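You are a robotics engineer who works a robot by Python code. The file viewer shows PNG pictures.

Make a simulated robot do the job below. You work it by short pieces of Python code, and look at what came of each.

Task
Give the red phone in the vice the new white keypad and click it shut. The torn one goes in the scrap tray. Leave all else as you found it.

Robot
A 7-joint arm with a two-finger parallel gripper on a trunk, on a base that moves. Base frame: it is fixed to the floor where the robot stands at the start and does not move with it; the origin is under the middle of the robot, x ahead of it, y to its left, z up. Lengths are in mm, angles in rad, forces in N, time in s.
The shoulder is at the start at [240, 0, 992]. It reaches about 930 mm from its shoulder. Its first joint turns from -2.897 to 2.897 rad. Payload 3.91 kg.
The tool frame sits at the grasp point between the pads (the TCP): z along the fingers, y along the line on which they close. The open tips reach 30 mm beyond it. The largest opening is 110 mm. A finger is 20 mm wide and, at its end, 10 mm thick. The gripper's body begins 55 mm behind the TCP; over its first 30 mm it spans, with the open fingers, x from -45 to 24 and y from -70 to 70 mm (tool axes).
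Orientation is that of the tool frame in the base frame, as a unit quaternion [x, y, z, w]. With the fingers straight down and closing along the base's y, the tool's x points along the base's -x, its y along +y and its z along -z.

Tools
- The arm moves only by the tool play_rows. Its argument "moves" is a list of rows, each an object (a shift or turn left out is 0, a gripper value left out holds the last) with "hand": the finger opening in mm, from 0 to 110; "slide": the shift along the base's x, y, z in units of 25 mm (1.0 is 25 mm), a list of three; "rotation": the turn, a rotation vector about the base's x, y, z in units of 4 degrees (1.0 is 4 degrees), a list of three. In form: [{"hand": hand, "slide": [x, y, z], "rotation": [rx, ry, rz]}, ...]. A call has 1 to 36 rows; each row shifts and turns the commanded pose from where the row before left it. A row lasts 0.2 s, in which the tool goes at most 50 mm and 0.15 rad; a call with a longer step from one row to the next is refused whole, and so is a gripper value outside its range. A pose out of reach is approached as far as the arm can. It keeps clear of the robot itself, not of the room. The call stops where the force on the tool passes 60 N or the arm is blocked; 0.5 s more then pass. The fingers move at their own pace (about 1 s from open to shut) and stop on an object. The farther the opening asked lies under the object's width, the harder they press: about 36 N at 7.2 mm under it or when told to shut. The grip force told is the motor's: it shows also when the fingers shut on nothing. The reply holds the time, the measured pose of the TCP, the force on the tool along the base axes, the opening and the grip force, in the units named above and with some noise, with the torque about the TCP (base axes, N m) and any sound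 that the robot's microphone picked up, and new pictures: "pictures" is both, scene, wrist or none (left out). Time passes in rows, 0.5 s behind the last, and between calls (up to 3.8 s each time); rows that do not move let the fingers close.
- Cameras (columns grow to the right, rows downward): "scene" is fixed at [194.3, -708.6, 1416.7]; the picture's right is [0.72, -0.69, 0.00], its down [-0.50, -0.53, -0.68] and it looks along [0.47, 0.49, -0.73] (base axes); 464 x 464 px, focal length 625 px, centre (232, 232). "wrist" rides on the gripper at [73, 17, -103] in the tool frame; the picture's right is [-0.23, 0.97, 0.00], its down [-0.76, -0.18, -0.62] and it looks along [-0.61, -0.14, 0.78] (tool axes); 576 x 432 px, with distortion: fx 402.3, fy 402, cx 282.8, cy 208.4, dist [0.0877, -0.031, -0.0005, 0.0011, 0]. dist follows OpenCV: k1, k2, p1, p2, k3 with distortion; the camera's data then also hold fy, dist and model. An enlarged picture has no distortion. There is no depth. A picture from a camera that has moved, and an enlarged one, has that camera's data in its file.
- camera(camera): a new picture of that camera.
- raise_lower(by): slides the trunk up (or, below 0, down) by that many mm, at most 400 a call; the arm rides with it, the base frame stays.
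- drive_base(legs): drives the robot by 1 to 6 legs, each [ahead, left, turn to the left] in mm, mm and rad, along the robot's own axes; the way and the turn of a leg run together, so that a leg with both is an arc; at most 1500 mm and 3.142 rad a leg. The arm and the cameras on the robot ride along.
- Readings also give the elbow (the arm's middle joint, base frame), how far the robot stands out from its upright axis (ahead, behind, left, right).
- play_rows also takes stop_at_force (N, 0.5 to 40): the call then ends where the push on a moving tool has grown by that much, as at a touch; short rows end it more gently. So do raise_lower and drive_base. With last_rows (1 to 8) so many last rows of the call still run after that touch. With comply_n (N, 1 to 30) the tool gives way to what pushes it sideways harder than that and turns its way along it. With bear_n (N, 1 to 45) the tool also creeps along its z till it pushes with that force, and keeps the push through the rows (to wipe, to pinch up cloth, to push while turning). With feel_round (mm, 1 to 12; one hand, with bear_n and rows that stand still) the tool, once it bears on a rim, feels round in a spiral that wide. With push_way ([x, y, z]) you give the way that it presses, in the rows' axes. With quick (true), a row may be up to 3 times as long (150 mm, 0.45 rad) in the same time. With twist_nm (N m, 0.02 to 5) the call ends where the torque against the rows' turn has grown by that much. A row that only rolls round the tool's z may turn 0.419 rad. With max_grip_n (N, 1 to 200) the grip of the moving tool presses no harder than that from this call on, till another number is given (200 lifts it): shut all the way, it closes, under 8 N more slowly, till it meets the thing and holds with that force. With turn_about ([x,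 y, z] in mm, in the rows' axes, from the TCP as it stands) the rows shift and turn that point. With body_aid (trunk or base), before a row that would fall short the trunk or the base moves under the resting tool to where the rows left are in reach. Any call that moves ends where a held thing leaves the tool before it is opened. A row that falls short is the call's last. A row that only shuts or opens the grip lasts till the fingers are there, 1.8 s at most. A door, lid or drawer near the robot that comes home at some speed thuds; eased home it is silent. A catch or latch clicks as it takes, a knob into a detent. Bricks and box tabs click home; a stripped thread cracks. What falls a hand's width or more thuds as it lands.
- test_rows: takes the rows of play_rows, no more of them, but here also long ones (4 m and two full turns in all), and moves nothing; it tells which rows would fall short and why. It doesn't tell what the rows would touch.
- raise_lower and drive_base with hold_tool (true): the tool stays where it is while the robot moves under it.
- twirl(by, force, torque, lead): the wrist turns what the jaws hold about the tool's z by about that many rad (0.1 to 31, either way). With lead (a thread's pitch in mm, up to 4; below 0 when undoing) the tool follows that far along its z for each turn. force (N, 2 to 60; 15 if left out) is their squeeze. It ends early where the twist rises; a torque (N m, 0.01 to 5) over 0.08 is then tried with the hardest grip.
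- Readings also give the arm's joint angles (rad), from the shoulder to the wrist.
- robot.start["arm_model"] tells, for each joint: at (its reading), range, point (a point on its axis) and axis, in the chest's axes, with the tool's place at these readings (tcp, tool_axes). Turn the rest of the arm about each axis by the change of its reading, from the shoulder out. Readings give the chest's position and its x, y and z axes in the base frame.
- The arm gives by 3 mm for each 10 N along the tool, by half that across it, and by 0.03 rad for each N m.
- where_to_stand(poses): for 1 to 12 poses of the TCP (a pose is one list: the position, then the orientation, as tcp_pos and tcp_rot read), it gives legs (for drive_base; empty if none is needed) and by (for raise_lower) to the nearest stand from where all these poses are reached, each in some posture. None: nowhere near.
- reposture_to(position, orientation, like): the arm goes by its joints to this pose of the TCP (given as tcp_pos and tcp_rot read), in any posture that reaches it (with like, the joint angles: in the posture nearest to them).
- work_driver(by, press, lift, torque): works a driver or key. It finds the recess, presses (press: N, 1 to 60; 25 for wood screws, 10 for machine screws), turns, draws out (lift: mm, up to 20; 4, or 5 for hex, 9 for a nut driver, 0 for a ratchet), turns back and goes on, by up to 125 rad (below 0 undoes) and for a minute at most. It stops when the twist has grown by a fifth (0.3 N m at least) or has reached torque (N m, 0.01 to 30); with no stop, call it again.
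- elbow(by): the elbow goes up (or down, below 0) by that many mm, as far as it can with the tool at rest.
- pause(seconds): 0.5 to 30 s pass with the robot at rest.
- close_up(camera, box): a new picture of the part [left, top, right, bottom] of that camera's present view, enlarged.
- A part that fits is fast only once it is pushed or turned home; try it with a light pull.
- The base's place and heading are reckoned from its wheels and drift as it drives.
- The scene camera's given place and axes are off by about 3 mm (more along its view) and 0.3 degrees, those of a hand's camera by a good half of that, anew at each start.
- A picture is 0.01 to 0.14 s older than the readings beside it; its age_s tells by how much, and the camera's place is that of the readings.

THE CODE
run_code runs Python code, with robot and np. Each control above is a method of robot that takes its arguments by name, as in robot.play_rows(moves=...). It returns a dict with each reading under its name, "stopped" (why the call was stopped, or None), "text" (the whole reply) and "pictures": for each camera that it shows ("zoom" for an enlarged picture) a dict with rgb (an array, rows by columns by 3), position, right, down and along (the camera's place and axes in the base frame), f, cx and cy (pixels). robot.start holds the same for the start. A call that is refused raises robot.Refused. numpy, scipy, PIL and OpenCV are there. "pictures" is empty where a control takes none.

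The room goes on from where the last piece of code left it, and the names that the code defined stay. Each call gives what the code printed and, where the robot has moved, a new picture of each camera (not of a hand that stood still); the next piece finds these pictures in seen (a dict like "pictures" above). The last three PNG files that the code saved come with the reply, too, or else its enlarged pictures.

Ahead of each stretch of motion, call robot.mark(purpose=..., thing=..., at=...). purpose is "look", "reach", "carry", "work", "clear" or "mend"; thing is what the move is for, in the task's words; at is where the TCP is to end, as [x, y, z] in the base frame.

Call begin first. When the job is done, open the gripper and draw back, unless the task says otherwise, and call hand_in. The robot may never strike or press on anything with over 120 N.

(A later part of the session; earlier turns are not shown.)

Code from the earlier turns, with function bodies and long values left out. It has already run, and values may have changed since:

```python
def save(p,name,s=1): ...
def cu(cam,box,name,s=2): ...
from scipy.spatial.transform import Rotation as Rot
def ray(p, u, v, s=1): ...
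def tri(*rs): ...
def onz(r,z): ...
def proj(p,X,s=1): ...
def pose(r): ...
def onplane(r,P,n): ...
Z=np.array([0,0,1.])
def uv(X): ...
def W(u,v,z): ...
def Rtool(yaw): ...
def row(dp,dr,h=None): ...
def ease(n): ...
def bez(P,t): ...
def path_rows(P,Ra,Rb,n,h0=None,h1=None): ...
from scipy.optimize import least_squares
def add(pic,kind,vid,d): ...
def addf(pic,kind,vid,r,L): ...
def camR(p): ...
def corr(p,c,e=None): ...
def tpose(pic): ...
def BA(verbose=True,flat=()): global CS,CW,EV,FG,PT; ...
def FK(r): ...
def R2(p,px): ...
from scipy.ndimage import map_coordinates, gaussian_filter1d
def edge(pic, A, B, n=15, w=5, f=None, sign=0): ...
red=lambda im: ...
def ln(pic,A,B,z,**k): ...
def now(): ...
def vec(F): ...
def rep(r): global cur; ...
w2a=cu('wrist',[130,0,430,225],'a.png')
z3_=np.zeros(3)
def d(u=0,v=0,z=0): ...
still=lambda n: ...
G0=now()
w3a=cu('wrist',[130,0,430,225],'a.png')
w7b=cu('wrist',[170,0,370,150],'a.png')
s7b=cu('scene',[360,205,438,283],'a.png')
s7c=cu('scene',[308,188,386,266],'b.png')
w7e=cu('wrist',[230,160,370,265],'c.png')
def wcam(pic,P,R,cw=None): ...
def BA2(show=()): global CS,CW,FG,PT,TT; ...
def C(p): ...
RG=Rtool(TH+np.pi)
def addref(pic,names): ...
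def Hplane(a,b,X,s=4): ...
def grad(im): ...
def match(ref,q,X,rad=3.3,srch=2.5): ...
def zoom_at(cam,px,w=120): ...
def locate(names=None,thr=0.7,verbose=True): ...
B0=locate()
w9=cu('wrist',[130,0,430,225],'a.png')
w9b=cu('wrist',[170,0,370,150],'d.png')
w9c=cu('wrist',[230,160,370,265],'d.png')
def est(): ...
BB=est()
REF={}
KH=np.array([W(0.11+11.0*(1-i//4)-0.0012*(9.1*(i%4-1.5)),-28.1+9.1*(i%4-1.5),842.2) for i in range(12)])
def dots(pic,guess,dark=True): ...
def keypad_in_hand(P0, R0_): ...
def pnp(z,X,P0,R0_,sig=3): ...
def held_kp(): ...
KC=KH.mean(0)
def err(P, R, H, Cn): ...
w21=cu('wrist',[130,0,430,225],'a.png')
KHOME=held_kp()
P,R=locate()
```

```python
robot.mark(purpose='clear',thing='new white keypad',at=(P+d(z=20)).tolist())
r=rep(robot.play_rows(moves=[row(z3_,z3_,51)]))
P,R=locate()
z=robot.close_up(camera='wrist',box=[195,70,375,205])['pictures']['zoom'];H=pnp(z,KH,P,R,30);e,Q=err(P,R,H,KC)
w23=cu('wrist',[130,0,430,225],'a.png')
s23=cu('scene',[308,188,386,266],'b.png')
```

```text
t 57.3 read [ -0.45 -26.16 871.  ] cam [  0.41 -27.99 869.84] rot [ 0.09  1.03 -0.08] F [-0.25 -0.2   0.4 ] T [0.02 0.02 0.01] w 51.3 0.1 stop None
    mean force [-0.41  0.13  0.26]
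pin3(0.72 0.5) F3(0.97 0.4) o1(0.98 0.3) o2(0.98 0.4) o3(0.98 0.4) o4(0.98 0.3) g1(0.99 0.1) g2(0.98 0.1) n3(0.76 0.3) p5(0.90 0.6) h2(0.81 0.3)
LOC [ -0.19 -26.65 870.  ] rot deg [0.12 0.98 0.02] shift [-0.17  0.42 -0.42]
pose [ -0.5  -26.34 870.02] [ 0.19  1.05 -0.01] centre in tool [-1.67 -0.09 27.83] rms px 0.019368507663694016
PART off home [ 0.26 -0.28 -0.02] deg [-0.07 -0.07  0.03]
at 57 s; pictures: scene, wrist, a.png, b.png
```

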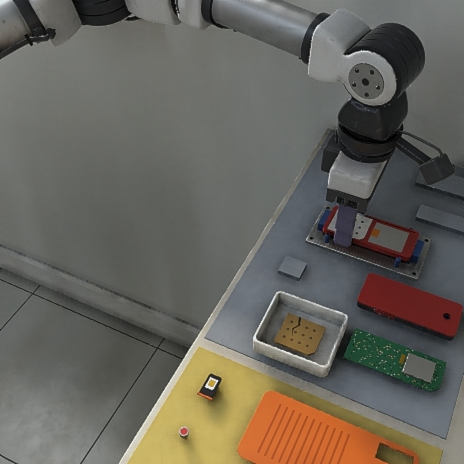

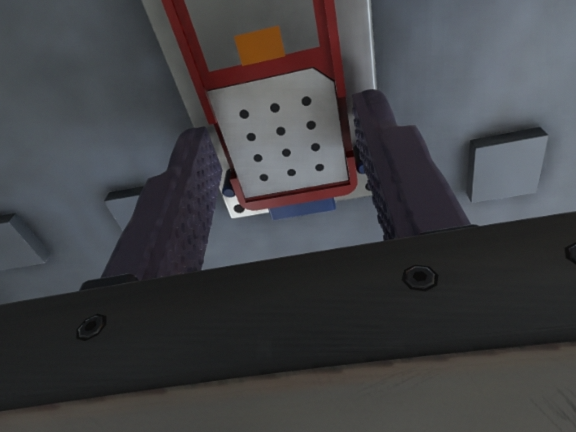

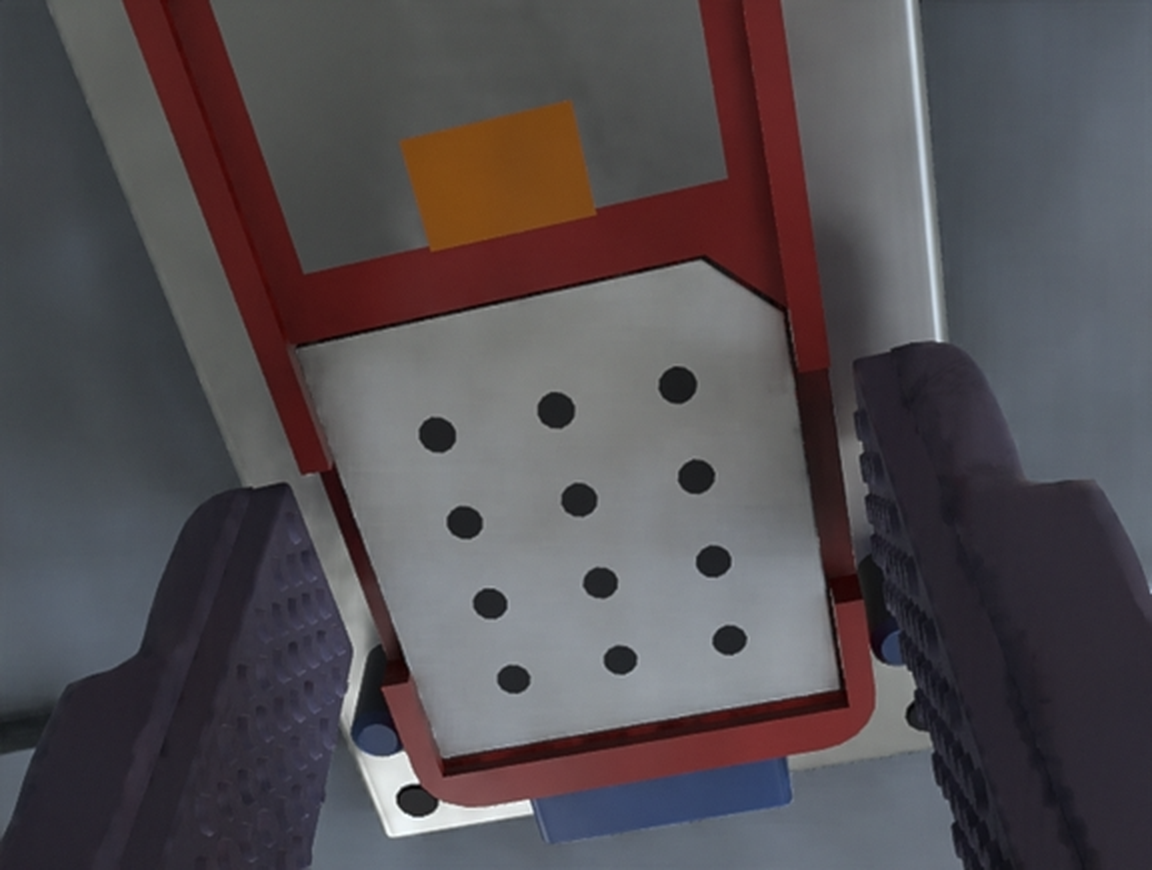

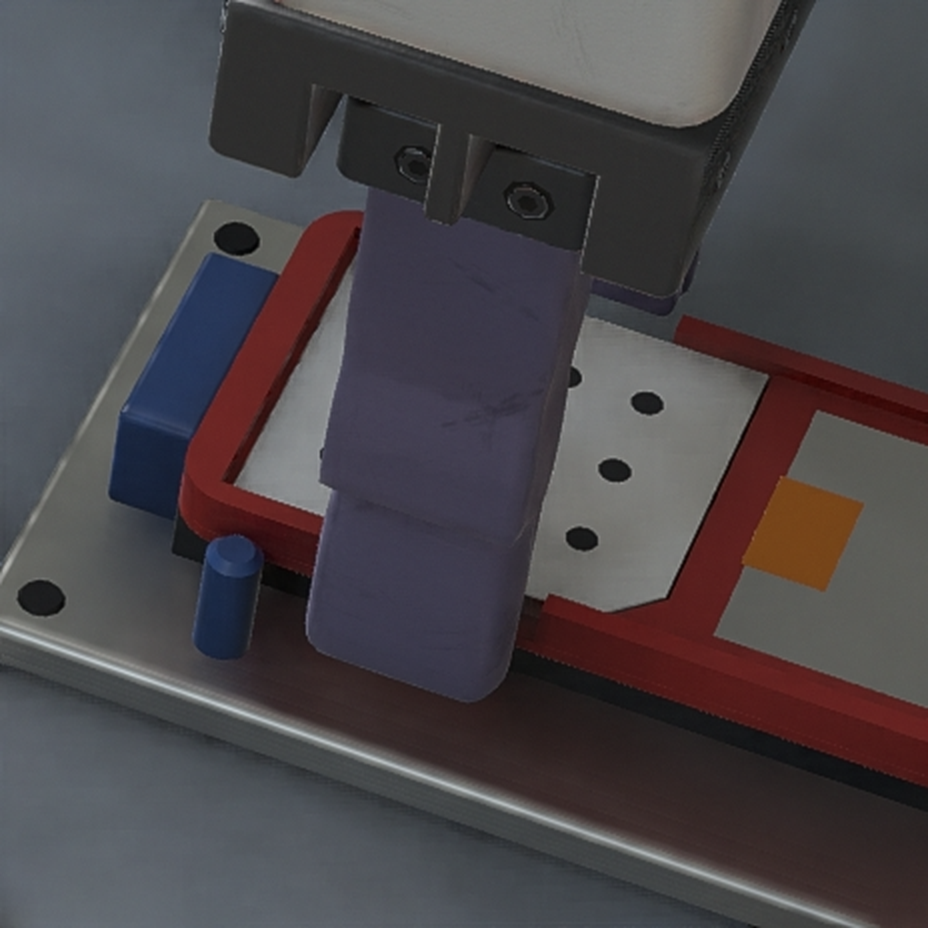

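```python
zb_=PT['m1'][2]
BP=[(C(w7b),onz(R2(w7b,p),zb_)) for p in [(340,440),(375,345),(590,310),(665,320),(850,290),(880,420)]]+[(C(w7e),onz(R2(w7e,p),zb_)) for p in [(340,100),(530,130),(720,170),(370,270),(570,300),(760,400),(420,490),(650,520),(510,590),(690,630)]]
def obj_pose(pts,P0,R0_,boxes,thr=0.6,srch=3,sig=30):
    zs=[robot.close_up(camera='wrist',box=b)['pictures']['zoom'] if isinstance(b,list) else b for b in boxes]
    for it in range(2):
        ob=[]
        for rf,X in pts:
            for z in zs:
                q=wcam(z,P0,R0_);px=proj(q,X)[0]
                if not(30<px[0]<546 and 30<px[1]<405): continue
                m,sc=match(rf,q,X,rad=3,srch=srch if it==0 else 1)
                if sc>thr: ob.append((z,X,m))
        ps=lambda x:(P0+x[:3],Rot.from_rotvec(x[3:]/1000)*R0_)
        s=least_squares(lambda x:np.concatenate([(proj(wcam(z,*ps(x)),X)[0]-m)/.3 for z,X,m in ob]+[x[3:5]/sig]),np.zeros(6),loss='soft_l1')
        P0,R0_=ps(s.x)
    print('obj home pose',uv(P0),vec(np.degrees((R0_*RG.inv()).as_rotvec())),'n',len(ob),'med px',np.median(np.abs(s.fun[:-2]))*.3);return P0,R0_
BOX=[[190,20,350,140],[205,150,365,270]]
obj_pose(BP,*B0,[w9b,w9c])
tgt=BB[0]+d(z=4)
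rows=path_rows([P,P+d(z=50),tgt+d(z=60),tgt],R,RG,14)
for x in rows[4:]: x['hand']=33.
robot.mark(purpose='reach',thing='circuit board',at=BB[0].tolist())
r=rep(robot.play_rows(moves=rows))
P,R=est()
H=obj_pose(BP,B0[0]+(P-BB[0]),R,BOX)
w24=cu('wrist',[130,0,430,225],'a.png')
s24=cu('scene',[315,188,393,266],'b.png')
```

```text
obj home pose [  0.11  20.58 874.54] [ 0.41 -0.07 -0.19] n 16 med px 0.020520614701425192
t 60.6 read [-159.56  100.99  863.4 ] cam [-158.08   99.97  863.64] rot [0.14 0.2  0.02] F [ 0.02  0.22 -0.6 ] T [-0.02  0.    0.02] w 32.2 0.1 stop None
obj home pose [  0.34  21.46 878.49] [ 0.16  0.08 -0.21] n 16 med px 0.02280865811979993
at 61 s; pictures: scene, wrist, a.png, b.png
```

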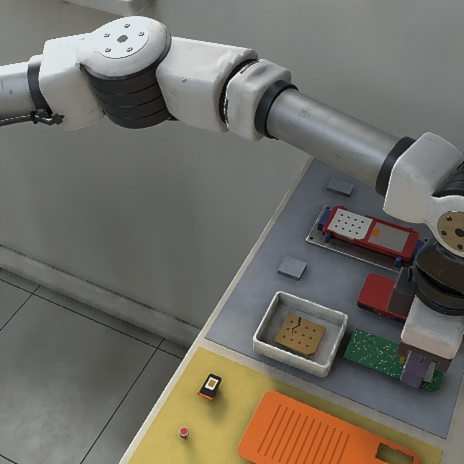

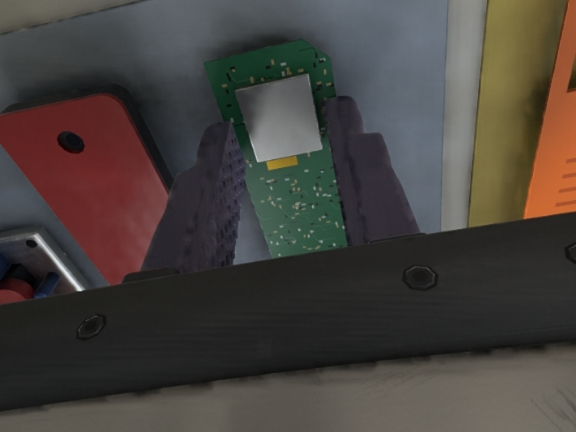

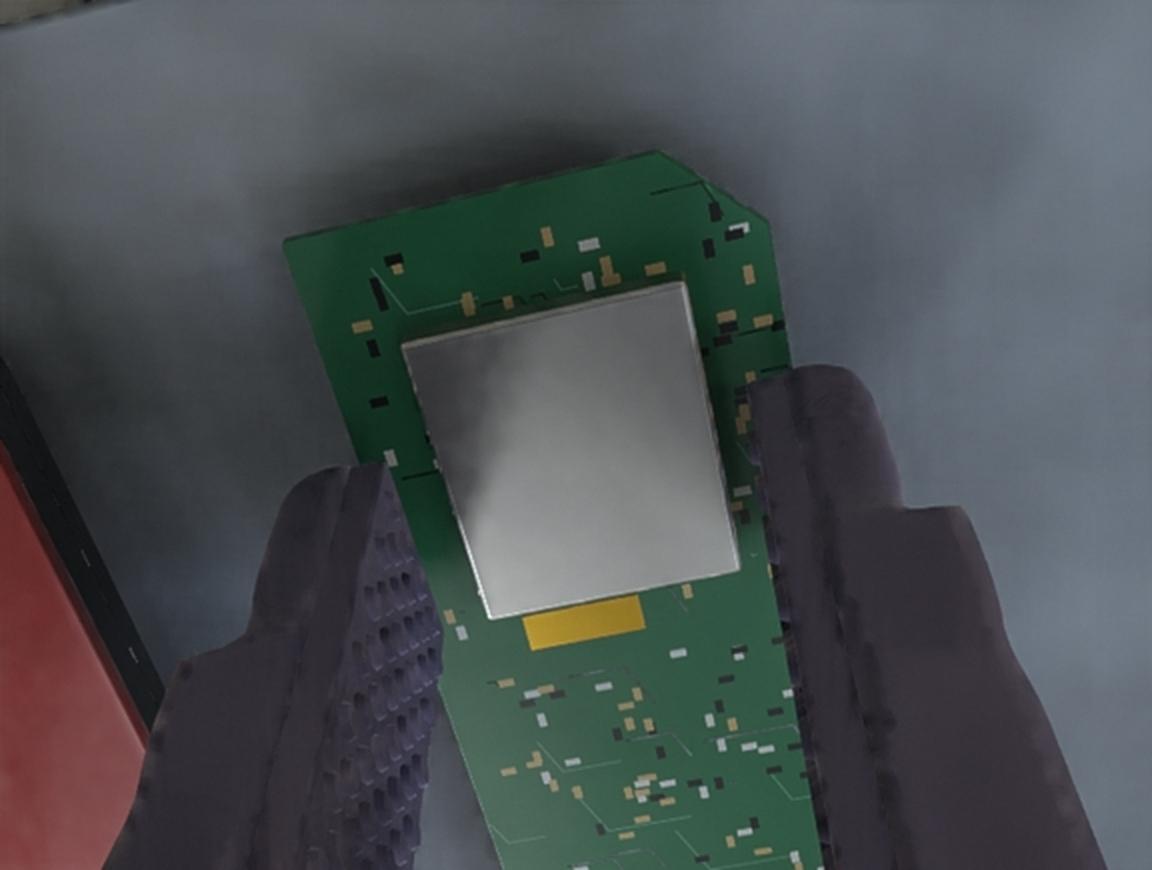

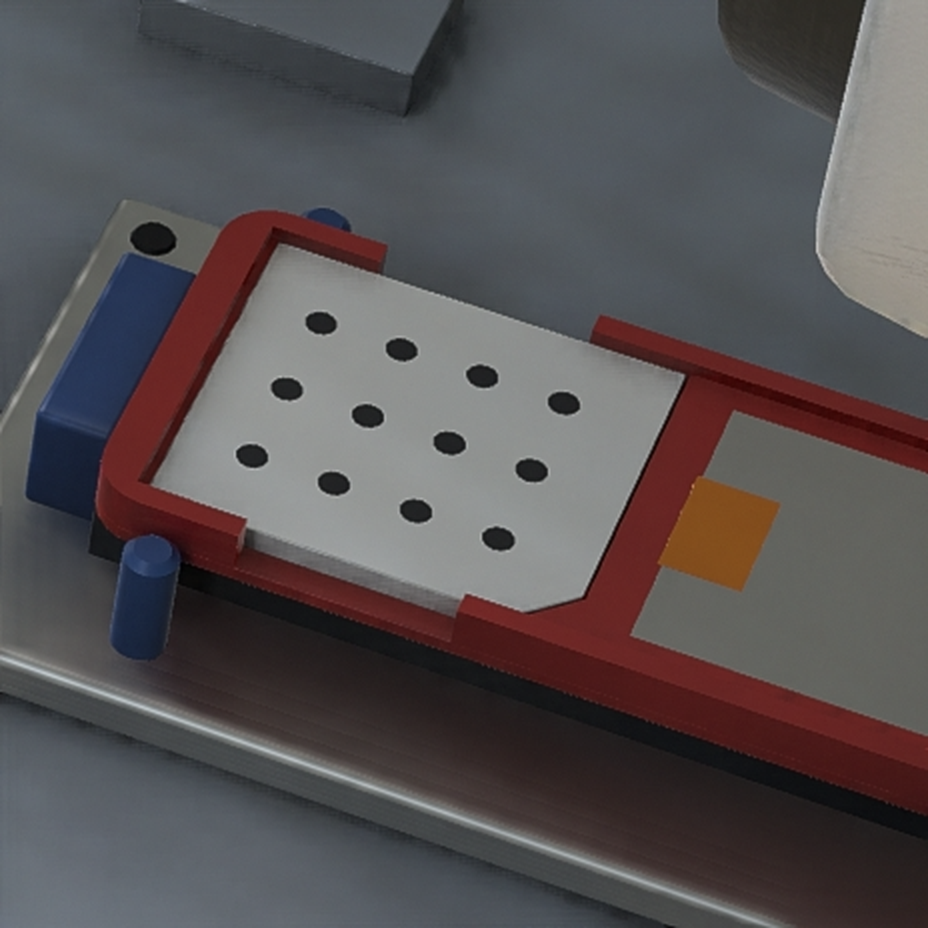

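```python
r=rep(robot.play_rows(moves=[row(d(-0.2,-0.2,-2.0),z3_),row(d(-0.1,-0.1,-1.7),z3_)]))
H=obj_pose(BP,W(0,21,874.8),H[1],BOX)
if abs(H[0][2]-874.8)<0.55 and abs(uv(H[0])[0])<1:
    r=rep(robot.play_rows(moves=[row(z3_,z3_,16)]+still(2),max_grip_n=16))
    BH=obj_pose(BP,*H,BOX)
w25=cu('wrist',[130,0,430,225],'a.png')
```

```text
t 61.2 read [-160.16  100.02  860.  ] cam [-159.52   98.33  861.  ] rot [ 0.15  0.06 -0.08] F [ 0.54 -0.01  0.  ] T [ 0.02 -0.    0.02] w 32.2 0.0 stop None
obj home pose [ -1.27  20.92 874.79] [ 0.18  0.06 -0.26] n 16 med px 0.0379225639350409
at 61 s; pictures: scene, wrist, a.png
```

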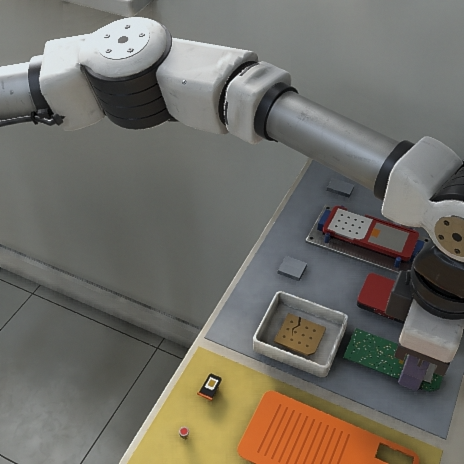

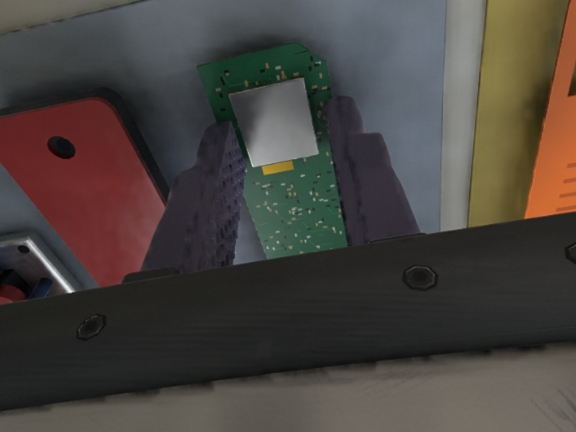

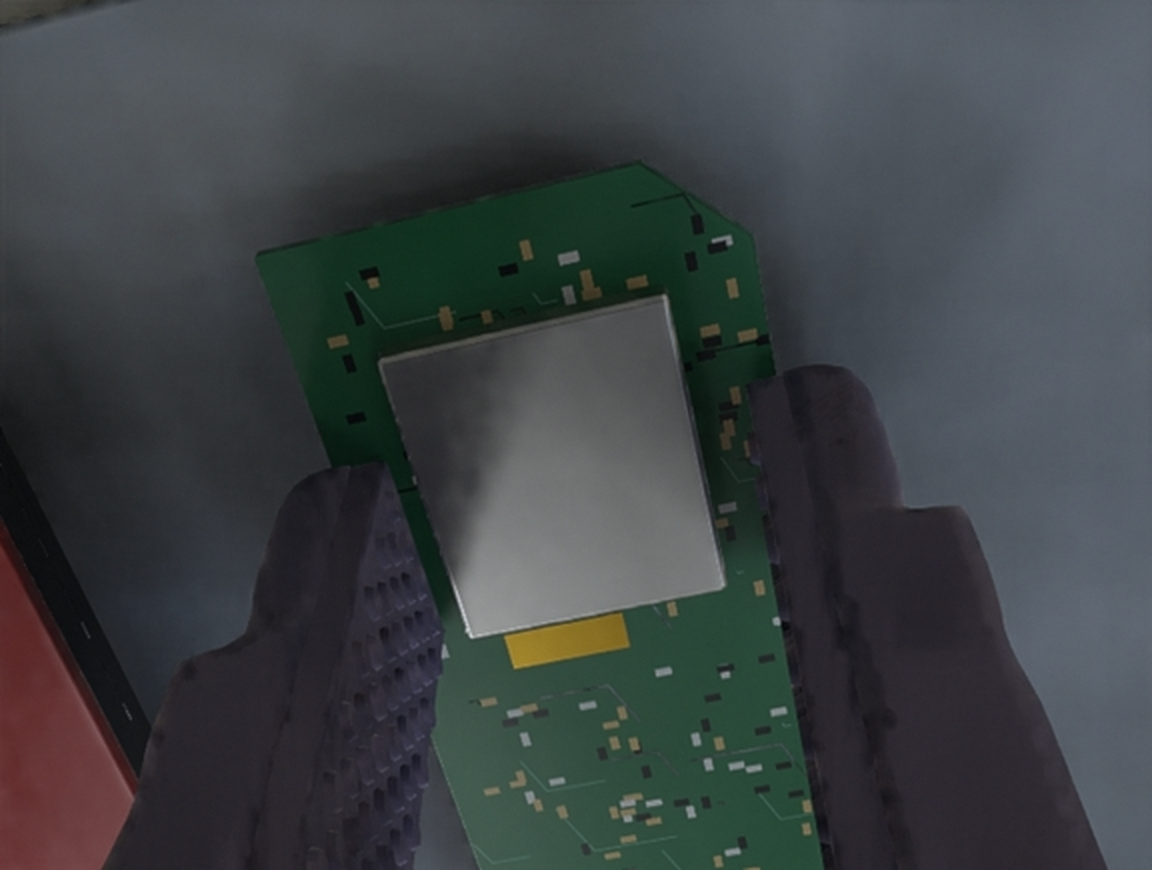

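```python
r=rep(robot.play_rows(moves=[row(d(0.9,0,0),z3_),row(z3_,z3_,16)]+still(2),max_grip_n=16))
BH=obj_pose(BP,W(0,21,874.8),H[1],BOX)
w25=cu('wrist',[130,0,430,225],'a.png')
```

```text
t 62.9 read [-158.86  100.82  861.  ] cam [-158.33  100.39  861.02] rot [-0.03 -0.14 -0.04] F [0.06 0.13 0.8 ] T [0.02 0.02 0.01] w 25.3 13.3 stop None
    mean force [-0.19  0.13 -0.17]
obj home pose [  0.04  21.38 874.67] [ 0.15  0.05 -0.26] n 15 med px 0.03649161094148212
at 63 s; pictures: scene, wrist, a.png
```

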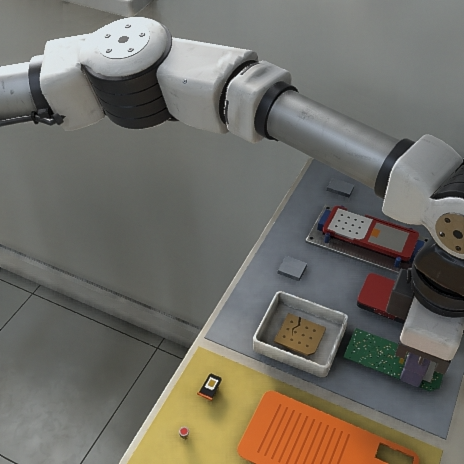

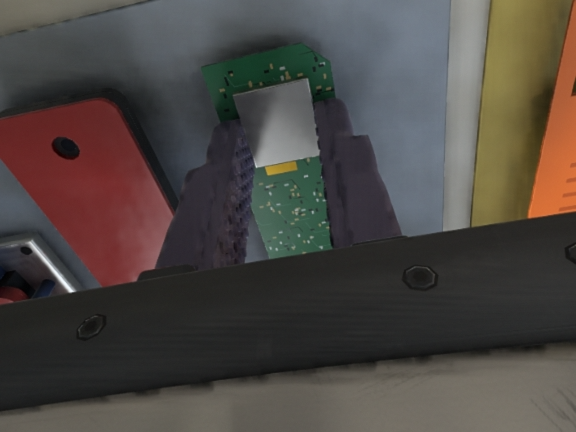

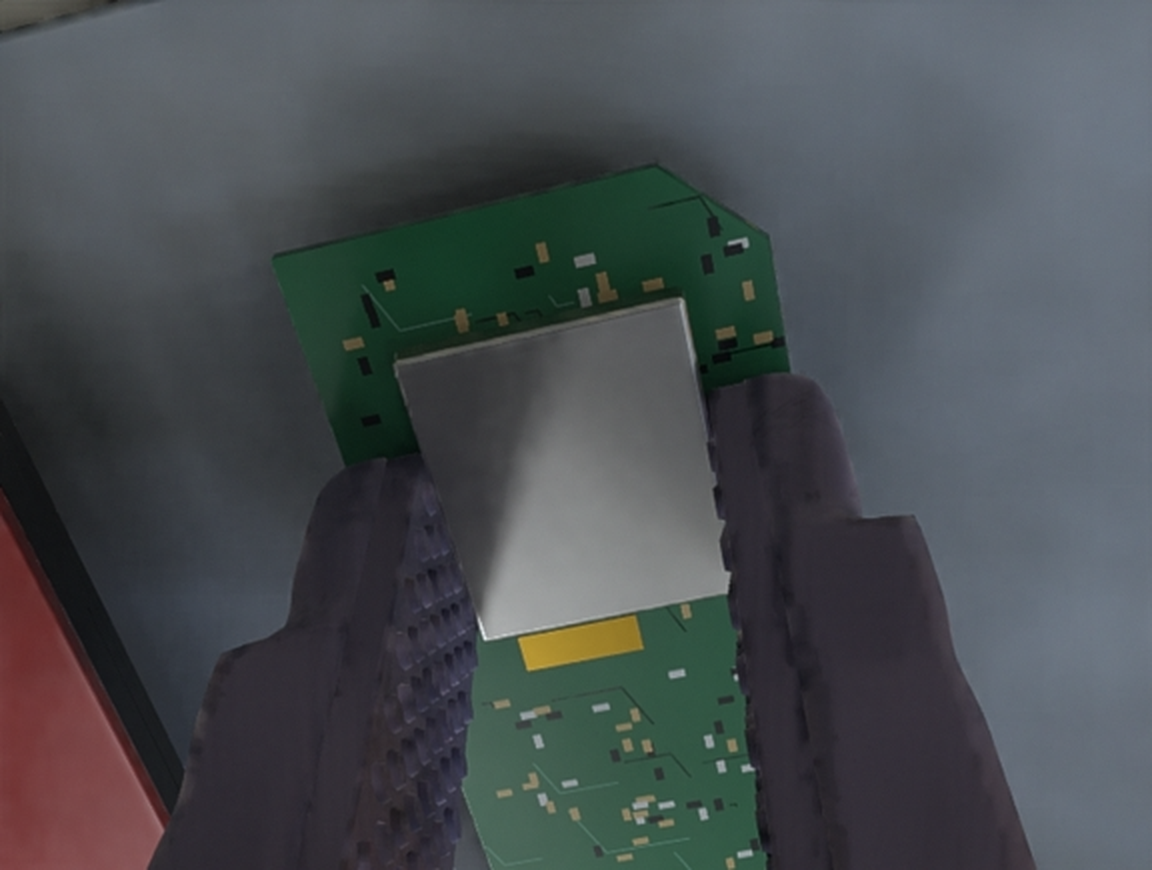

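```python
P,R=est();BC=W(0,0,843.2)
tgt=BH[0]+d(z=4.2)
rows=path_rows([P,P+d(z=60),tgt+d(z=35),tgt],R,BH[1],15)
robot.mark(purpose='carry',thing='circuit board',at=BH[0].tolist())
r=rep(robot.play_rows(moves=rows))
FIX=['pin2','pin4','C1','C4','F2','F3','h4','pin3']
addref(w9,['h4'])
BH=obj_pose(BP,*BH,BOX);P,R=locate(FIX);e,Q=err(P,R,BH,BC)
w26=cu('wrist',[130,0,430,225],'a.png')
s26=cu('scene',[315,185,425,295],'b.png')
```

```text
t 66.3 read [  0.29  19.74 878.5 ] cam [  1.49  19.87 876.64] rot [-0.04  0.27 -0.52] F [ 0.29 -0.21 -0.3 ] T [-0.01  0.02  0.04] w 25.3 13.7 stop None
obj home pose [  0.04  21.38 874.66] [ 0.16  0.04 -0.25] n 15 med px 0.029758121521865633
pin2(0.99 0.1) pin4(0.94 0.4) C1(0.89 0.2) C4(0.96 0.7) F2(0.96 0.2) F3(0.95 0.2)
LOC [  0.72  19.46 878.22] rot deg [-0.03  0.23 -0.45] shift [-0.17 -0.34  0.65]
PART off home [ 0.86 -1.81  3.49] deg [-0.18  0.18 -0.2 ]
at 66 s; pictures: scene, wrist, a.png, b.png
```

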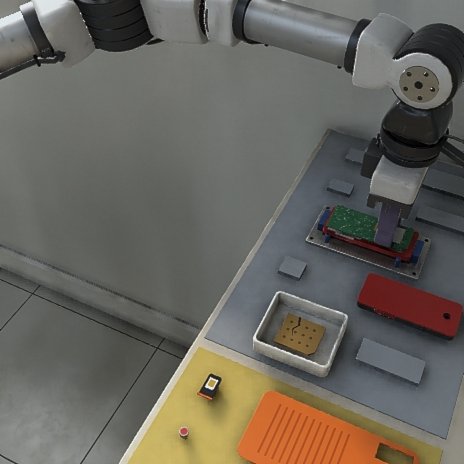

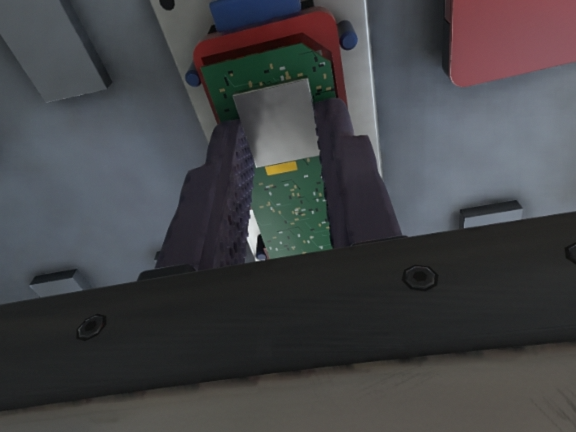

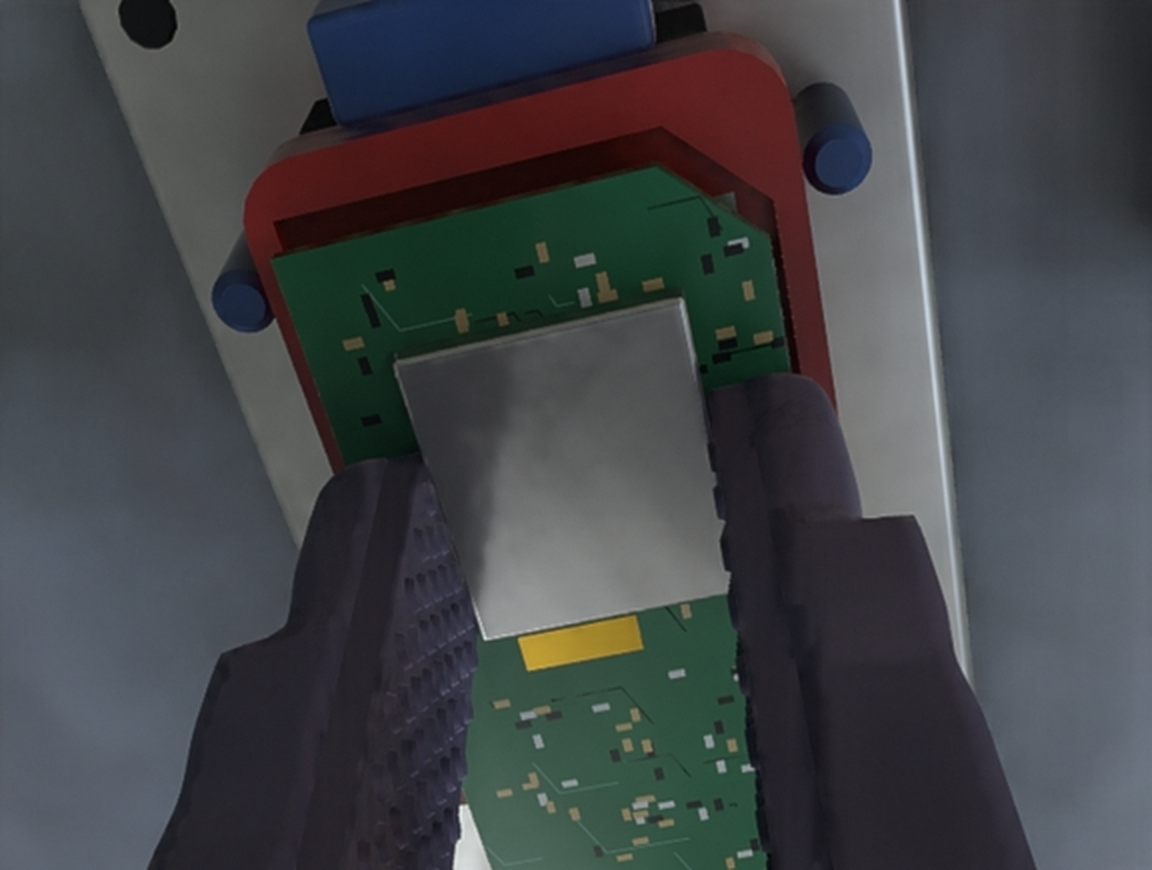

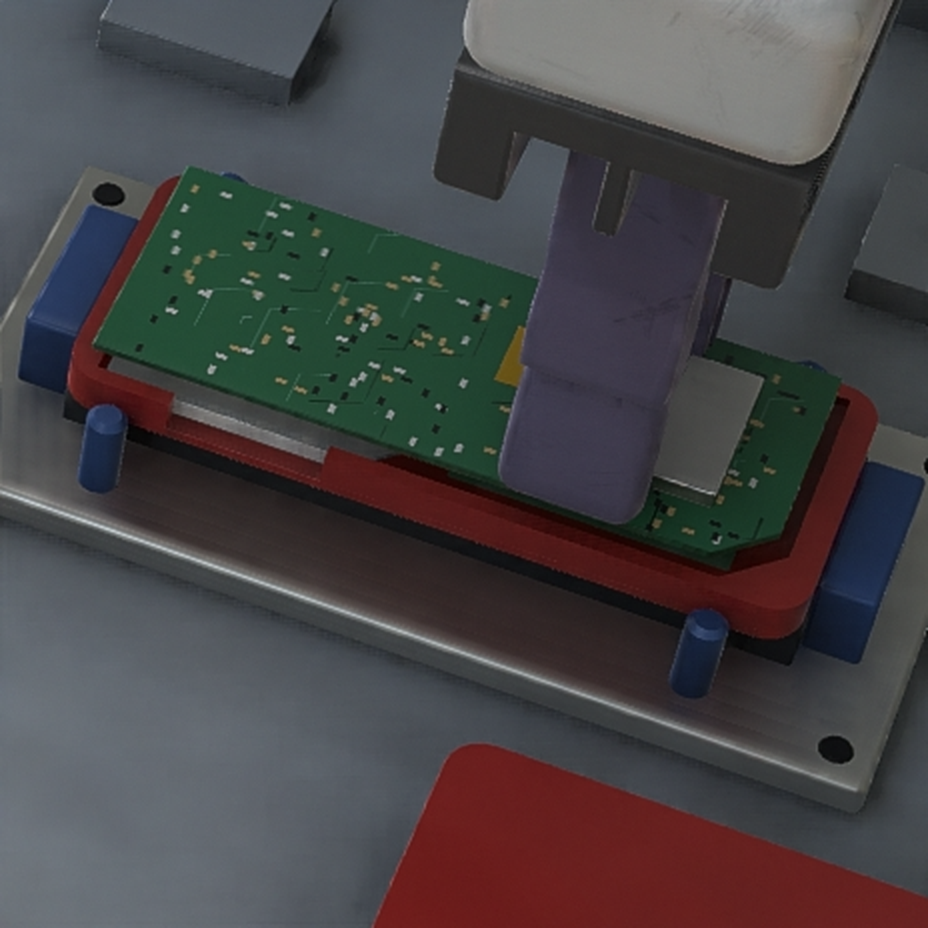

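```python
def corr_row(P,R,H,dz,gain=1.0):
    return row((H[0]+d(z=dz)-P)*[gain,gain,1],(H[1]*R.inv()).as_rotvec())
r=rep(robot.play_rows(moves=[corr_row(P,R,BH,2.6,0.9)]))
P,R=locate(FIX);e,Q=err(P,R,BH,BC)
def scene_check(P,R,H,pts,ref,box):
    z=C(robot.close_up(camera='scene',box=box)['pictures']['zoom']);Q=R*H[1].inv()
    q=dict(z);q['position']=H[0]+Q.inv().apply(z['position']-P)
    for k in('right','down','along'): q[k]=Q.inv().apply(z[k])
    for X in pts:
        m,sc=match(C(ref),q,X,rad=4,srch=2)
        if sc>.6: print('  scene says extra',vec(onz(ray(q,*m),X[2])-X)[:2],'at',uv(X)[:2])
scene_check(P,R,BH,[W(10,-40,zb_),W(-10,-30,zb_),W(0,-10,zb_)],s7c,[308,188,386,266])
scene_check(P,R,BH,[W(-8,45,zb_),W(13,46,zb_)],s7b,[360,205,438,283])
save(w26,'a.png',.3)
```

```text
t 67.0 read [ -0.88  22.61 877.8 ] cam [ -0.29  21.46 878.3 ] rot [ 0.48 -0.06 -0.03] F [ 0.03 -0.09 -0.4 ] T [ 0.02  0.03 -0.02] w 25.3 13.7 stop None
pin2(0.97 0.1) pin4(0.97 1.1) C1(0.92 0.4) C4(0.95 1.1) F2(0.93 0.5) F3(0.93 0.8) h4(0.88 0.1)
LOC [  0.    21.3  877.69] rot deg [ 0.4  -0.1  -0.02] shift [ 0.59 -0.74 -0.36]
PART off home [-0.2  -0.21  3.12] deg [ 0.25 -0.14  0.23]
  scene says extra [-0.31 -0.05] at [ 10. -40.]
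  scene says extra [-0.3  -0.05] at [-10. -30.]
  scene says extra [-0.24 -0.05] at [ -0. -10.]
  scene says extra [-0.21 -0.13] at [-8. 45.]
  scene says extra [-0.19 -0.1 ] at [13. 46.]
at 67 s; pictures: scene, wrist, a.png
```

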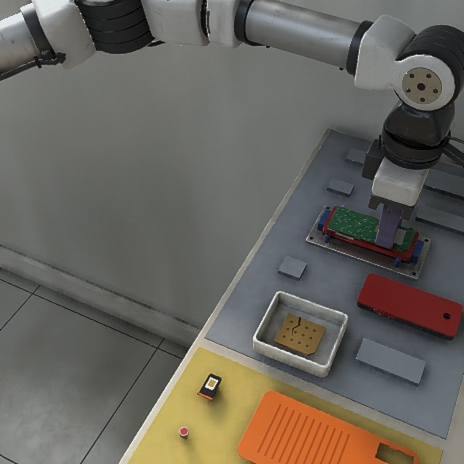

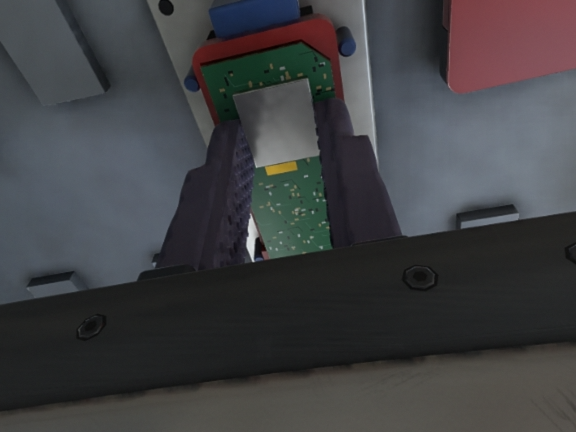

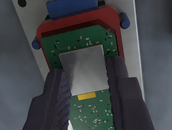

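```python
r=rep(robot.play_rows(moves=[row(d(0.12,0.18,-0.5),np.radians(-0.12)*Z)]+[row(d(z=-0.7),z3_) for _ in range(8)],stop_at_force=2.5))
BH=obj_pose(BP,*BH,BOX);P,R=locate(FIX);e,Q=err(P,R,BH,BC)
scene_check(P,R,BH,[W(10,-40,zb_),W(-10,-30,zb_)],s7c,[308,188,386,266])
scene_check(P,R,BH,[W(-8,45,zb_),W(13,46,zb_)],s7b,[360,205,438,283])
w27=cu('wrist',[130,0,430,225],'a.png')
s27=cu('scene',[315,185,425,295],'b.png')
```

```text
t 69.0 read [ -0.85  21.66 874.5 ] cam [ -0.59  20.7  873.04] rot [ 0.17  0.1  -0.25] F [-0.41 -0.04  1.1 ] T [-0.04  0.02  0.  ] w 25.3 13.6 stop stopped in row 8: the force on the tool changed by as much as was asked; the commanded pose now lies on the row's line, as far along as the tool got
    stopped in row 8 the force on the tool changed by as much as was asked; the commanded pose now lies on the row's line, as far along as the tool got
obj home pose [  0.03  21.37 874.65] [ 0.15  0.07 -0.24] n 15 med px 0.025481122046826954
pin2(0.98 0.5) pin4(0.94 0.7) C1(0.88 0.3) C4(0.95 0.8) F2(0.94 0.2) F3(0.96 0.2) h4(0.96 0.5)
LOC [  0.27  21.67 874.73] rot deg [ 0.18  0.03 -0.12] shift [0.99 0.49 0.96]
PART off home [0.17 0.28 0.09] deg [ 0.03 -0.04  0.13]
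  scene says extra [-0.07 -0.01] at [ 10. -40.]
  scene says extra [-0.08 -0.01] at [-10. -30.]
  scene says extra [-0.16 -0.02] at [-8. 45.]
  scene says extra [-0.14 -0.03] at [13. 46.]
at 69 s; pictures: scene, wrist, a.png, b.png
```

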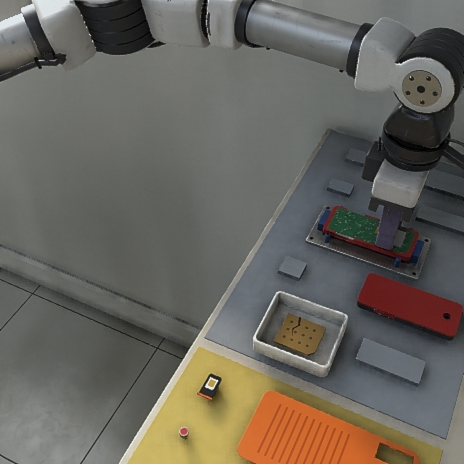

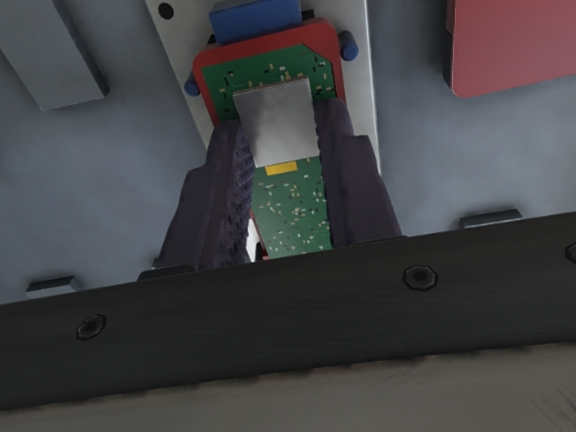

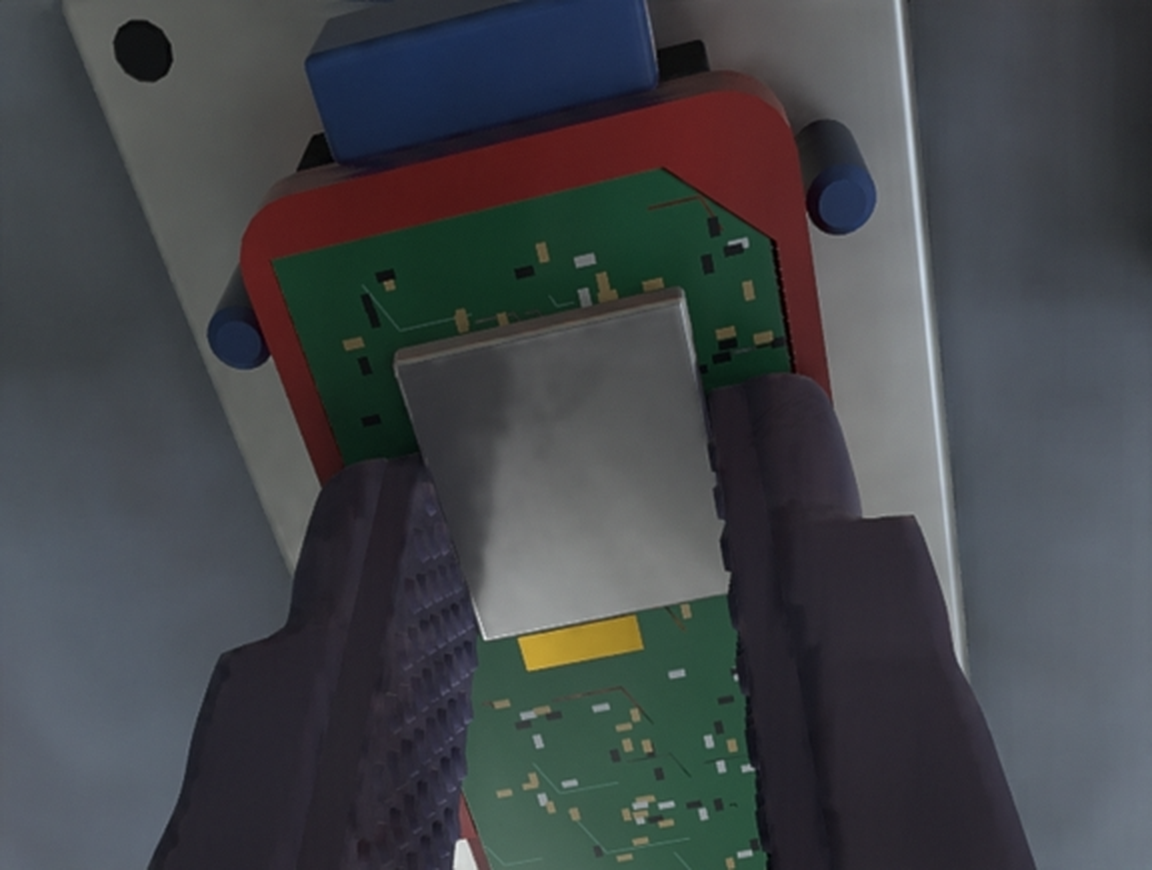

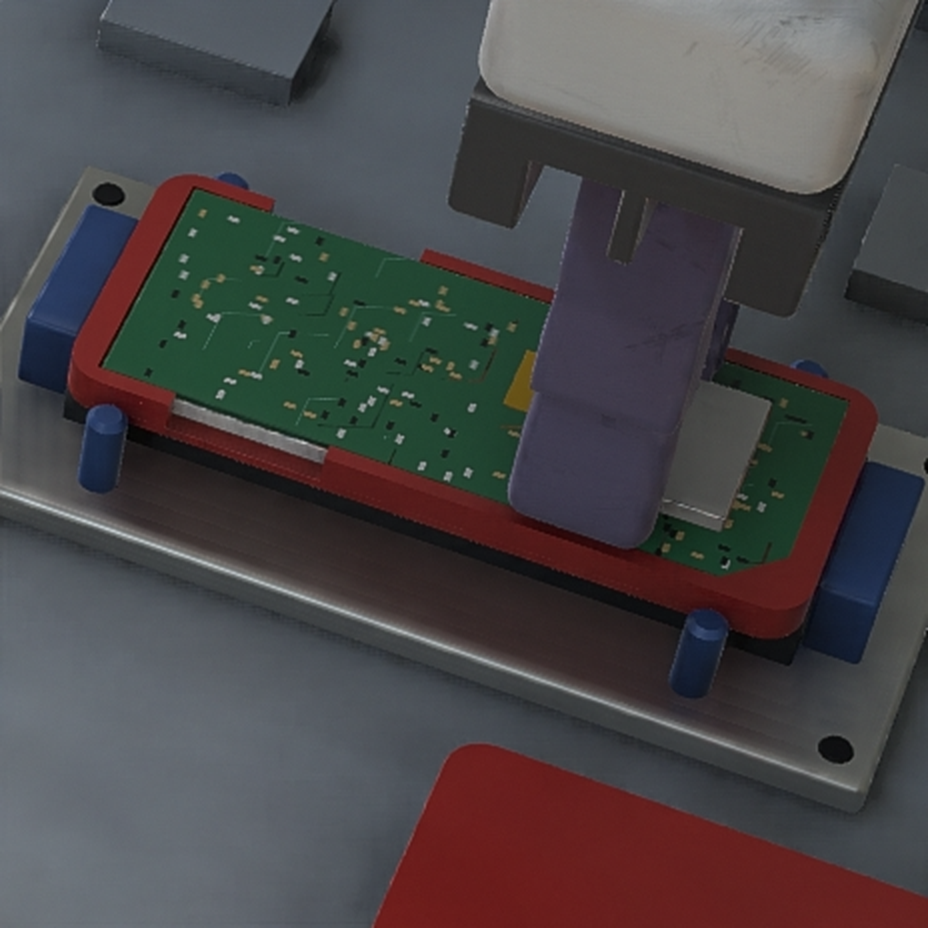

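```python
ZT=854.0
def body_meas(z,P0,R0_,w=9):
    q=wcam(z,P0,R0_)
    L=np.vstack([edge(z,*proj(q,[W(24,a,ZT),W(24,b,ZT)],2),n=8,w=w,f=red) for a,b in [(44,22),(-16,-36)]])
    Rr=np.vstack([edge(z,*proj(q,[W(-24,a,ZT),W(-24,b,ZT)],2),n=8,w=w,f=red) for a,b in [(42,22),(-16,-42)]])
    g=red(z['rgb'].astype(float));c=proj(q,W(0,41.9,ZT))[0];Hh=[]
    for a in np.linspace(0,2*np.pi,36,endpoint=False):
        s=np.arange(14,46,.1);Q=c+s[:,None]*[np.cos(a),np.sin(a)]
        pr=gaussian_filter1d(map_coordinates(g,[Q[:,1],Q[:,0]],order=1,mode='nearest'),7,order=1);Hh.append((Q[np.argmax(pr)]+.5)*2-.5)
    return L,Rr,np.array(Hh)
def bp(q,pts): return np.array([uv(onz(ray(q,*p,2),ZT)) for p in pts])
m=body_meas(w2a,*TT[2]);L,Rr,Hh=[bp(C(w2a),x) for x in m]
cL=np.polyfit(L[:,1],L[:,0],1);cR=np.polyfit(Rr[:,1],Rr[:,0],1)
cH=least_squares(lambda x:np.linalg.norm(Hh[:,:2]-x[:2],axis=1)-x[2],[0,42,4.5]).x;print(cL*[57.3,1],cR*[57.3,1],cH)
def body_pose(P0,R0_,z=None):
    z=z or robot.close_up(camera='wrist',box=[130,0,430,225])['pictures']['zoom']
    for w in (12,3):
        m=body_meas(z,P0,R0_,w);ps=lambda x:(P0+x[:3],Rot.from_rotvec(x[3:]/1000)*R0_)
        def res(x):
            L,Rr,Hh=[bp(wcam(z,*ps(x)),k) for k in m]
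            return np.r_[np.r_[L[:,0]-np.polyval(cL,L[:,1]),Rr[:,0]-np.polyval(cR,Rr[:,1]),np.linalg.norm(Hh[:,:2]-cH[:2],axis=1)-cH[2]]/.05,x[3:5]/2]
        s=least_squares(res,np.zeros(6),loss='soft_l1');P0,R0_=ps(s.x)
    print('body home pose',uv(P0),vec(np.degrees((R0_*RG.inv()).as_rotvec())),'med mm',np.median(np.abs(s.fun))*.05);return P0,R0_
GH0=body_pose(*G0,z=w3a)
robot.mark(purpose='clear',thing='circuit board',at=(P+d(z=20)).tolist())
r=rep(robot.play_rows(moves=[row(z3_,z3_,33)]))
tgt=TT[5][0]+d(z=0.5)
rows=path_rows([P,P+d(z=35),tgt+d(z=60),tgt],R,Rot.from_rotvec(np.radians(-0.1)*Z)*RG,12,h1=60)
rows[0]['hand']=33.;rows[1]['hand']=33.
robot.mark(purpose='reach',thing='red phone body',at=tgt.tolist())
r=rep(robot.play_rows(moves=rows))
P,R=est();H=body_pose(GH0[0]+(P-TT[5][0]),R)
w28=cu('wrist',[130,0,430,225],'a.png')
s28=cu('scene',[315,185,425,295],'b.png')
I=(np.zeros(3),Rot.identity());scene_check(*I,I,[W(10,-40,zb_),W(-10,-30,zb_),W(0,-10,zb_)],s7c,[308,188,386,266])
```

```text
[-0.39 24.19] [ -0.   -23.87] [-0.07 41.94  4.38]
body home pose [ -0.     2.62 875.92] [ 1.21  0.27 -0.01] med mm 0.028797374674346746
t 69.8 read [ -0.85  21.66 874.5 ] cam [ -0.55  20.61 872.94] rot [ 0.17  0.1  -0.26] F [-0.41 -0.04  0.3 ] T [-0.    0.03  0.01] w 33.2 0.0 stop None
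    mean force [ 0.22 -0.04  0.41]
t 72.4 read [-84.88  76.87 861.5 ] cam [-84.29  74.68 860.22] rot [ 0.15  0.1  -0.24] F [ 0.34  1.09 -0.1 ] T [-0.03  0.01  0.03] w 60.1 0.0 stop None
body home pose [ -0.23   2.75 876.39] [ 1.11  0.35 -0.22] med mm 0.03232396749334221
  scene says extra [0.11 0.24] at [ 10. -40.]
  scene says extra [0.14 0.27] at [-10. -30.]
  scene says extra [0.2  0.25] at [ -0. -10.]
at 72 s; pictures: scene, wrist, a.png, b.png
```

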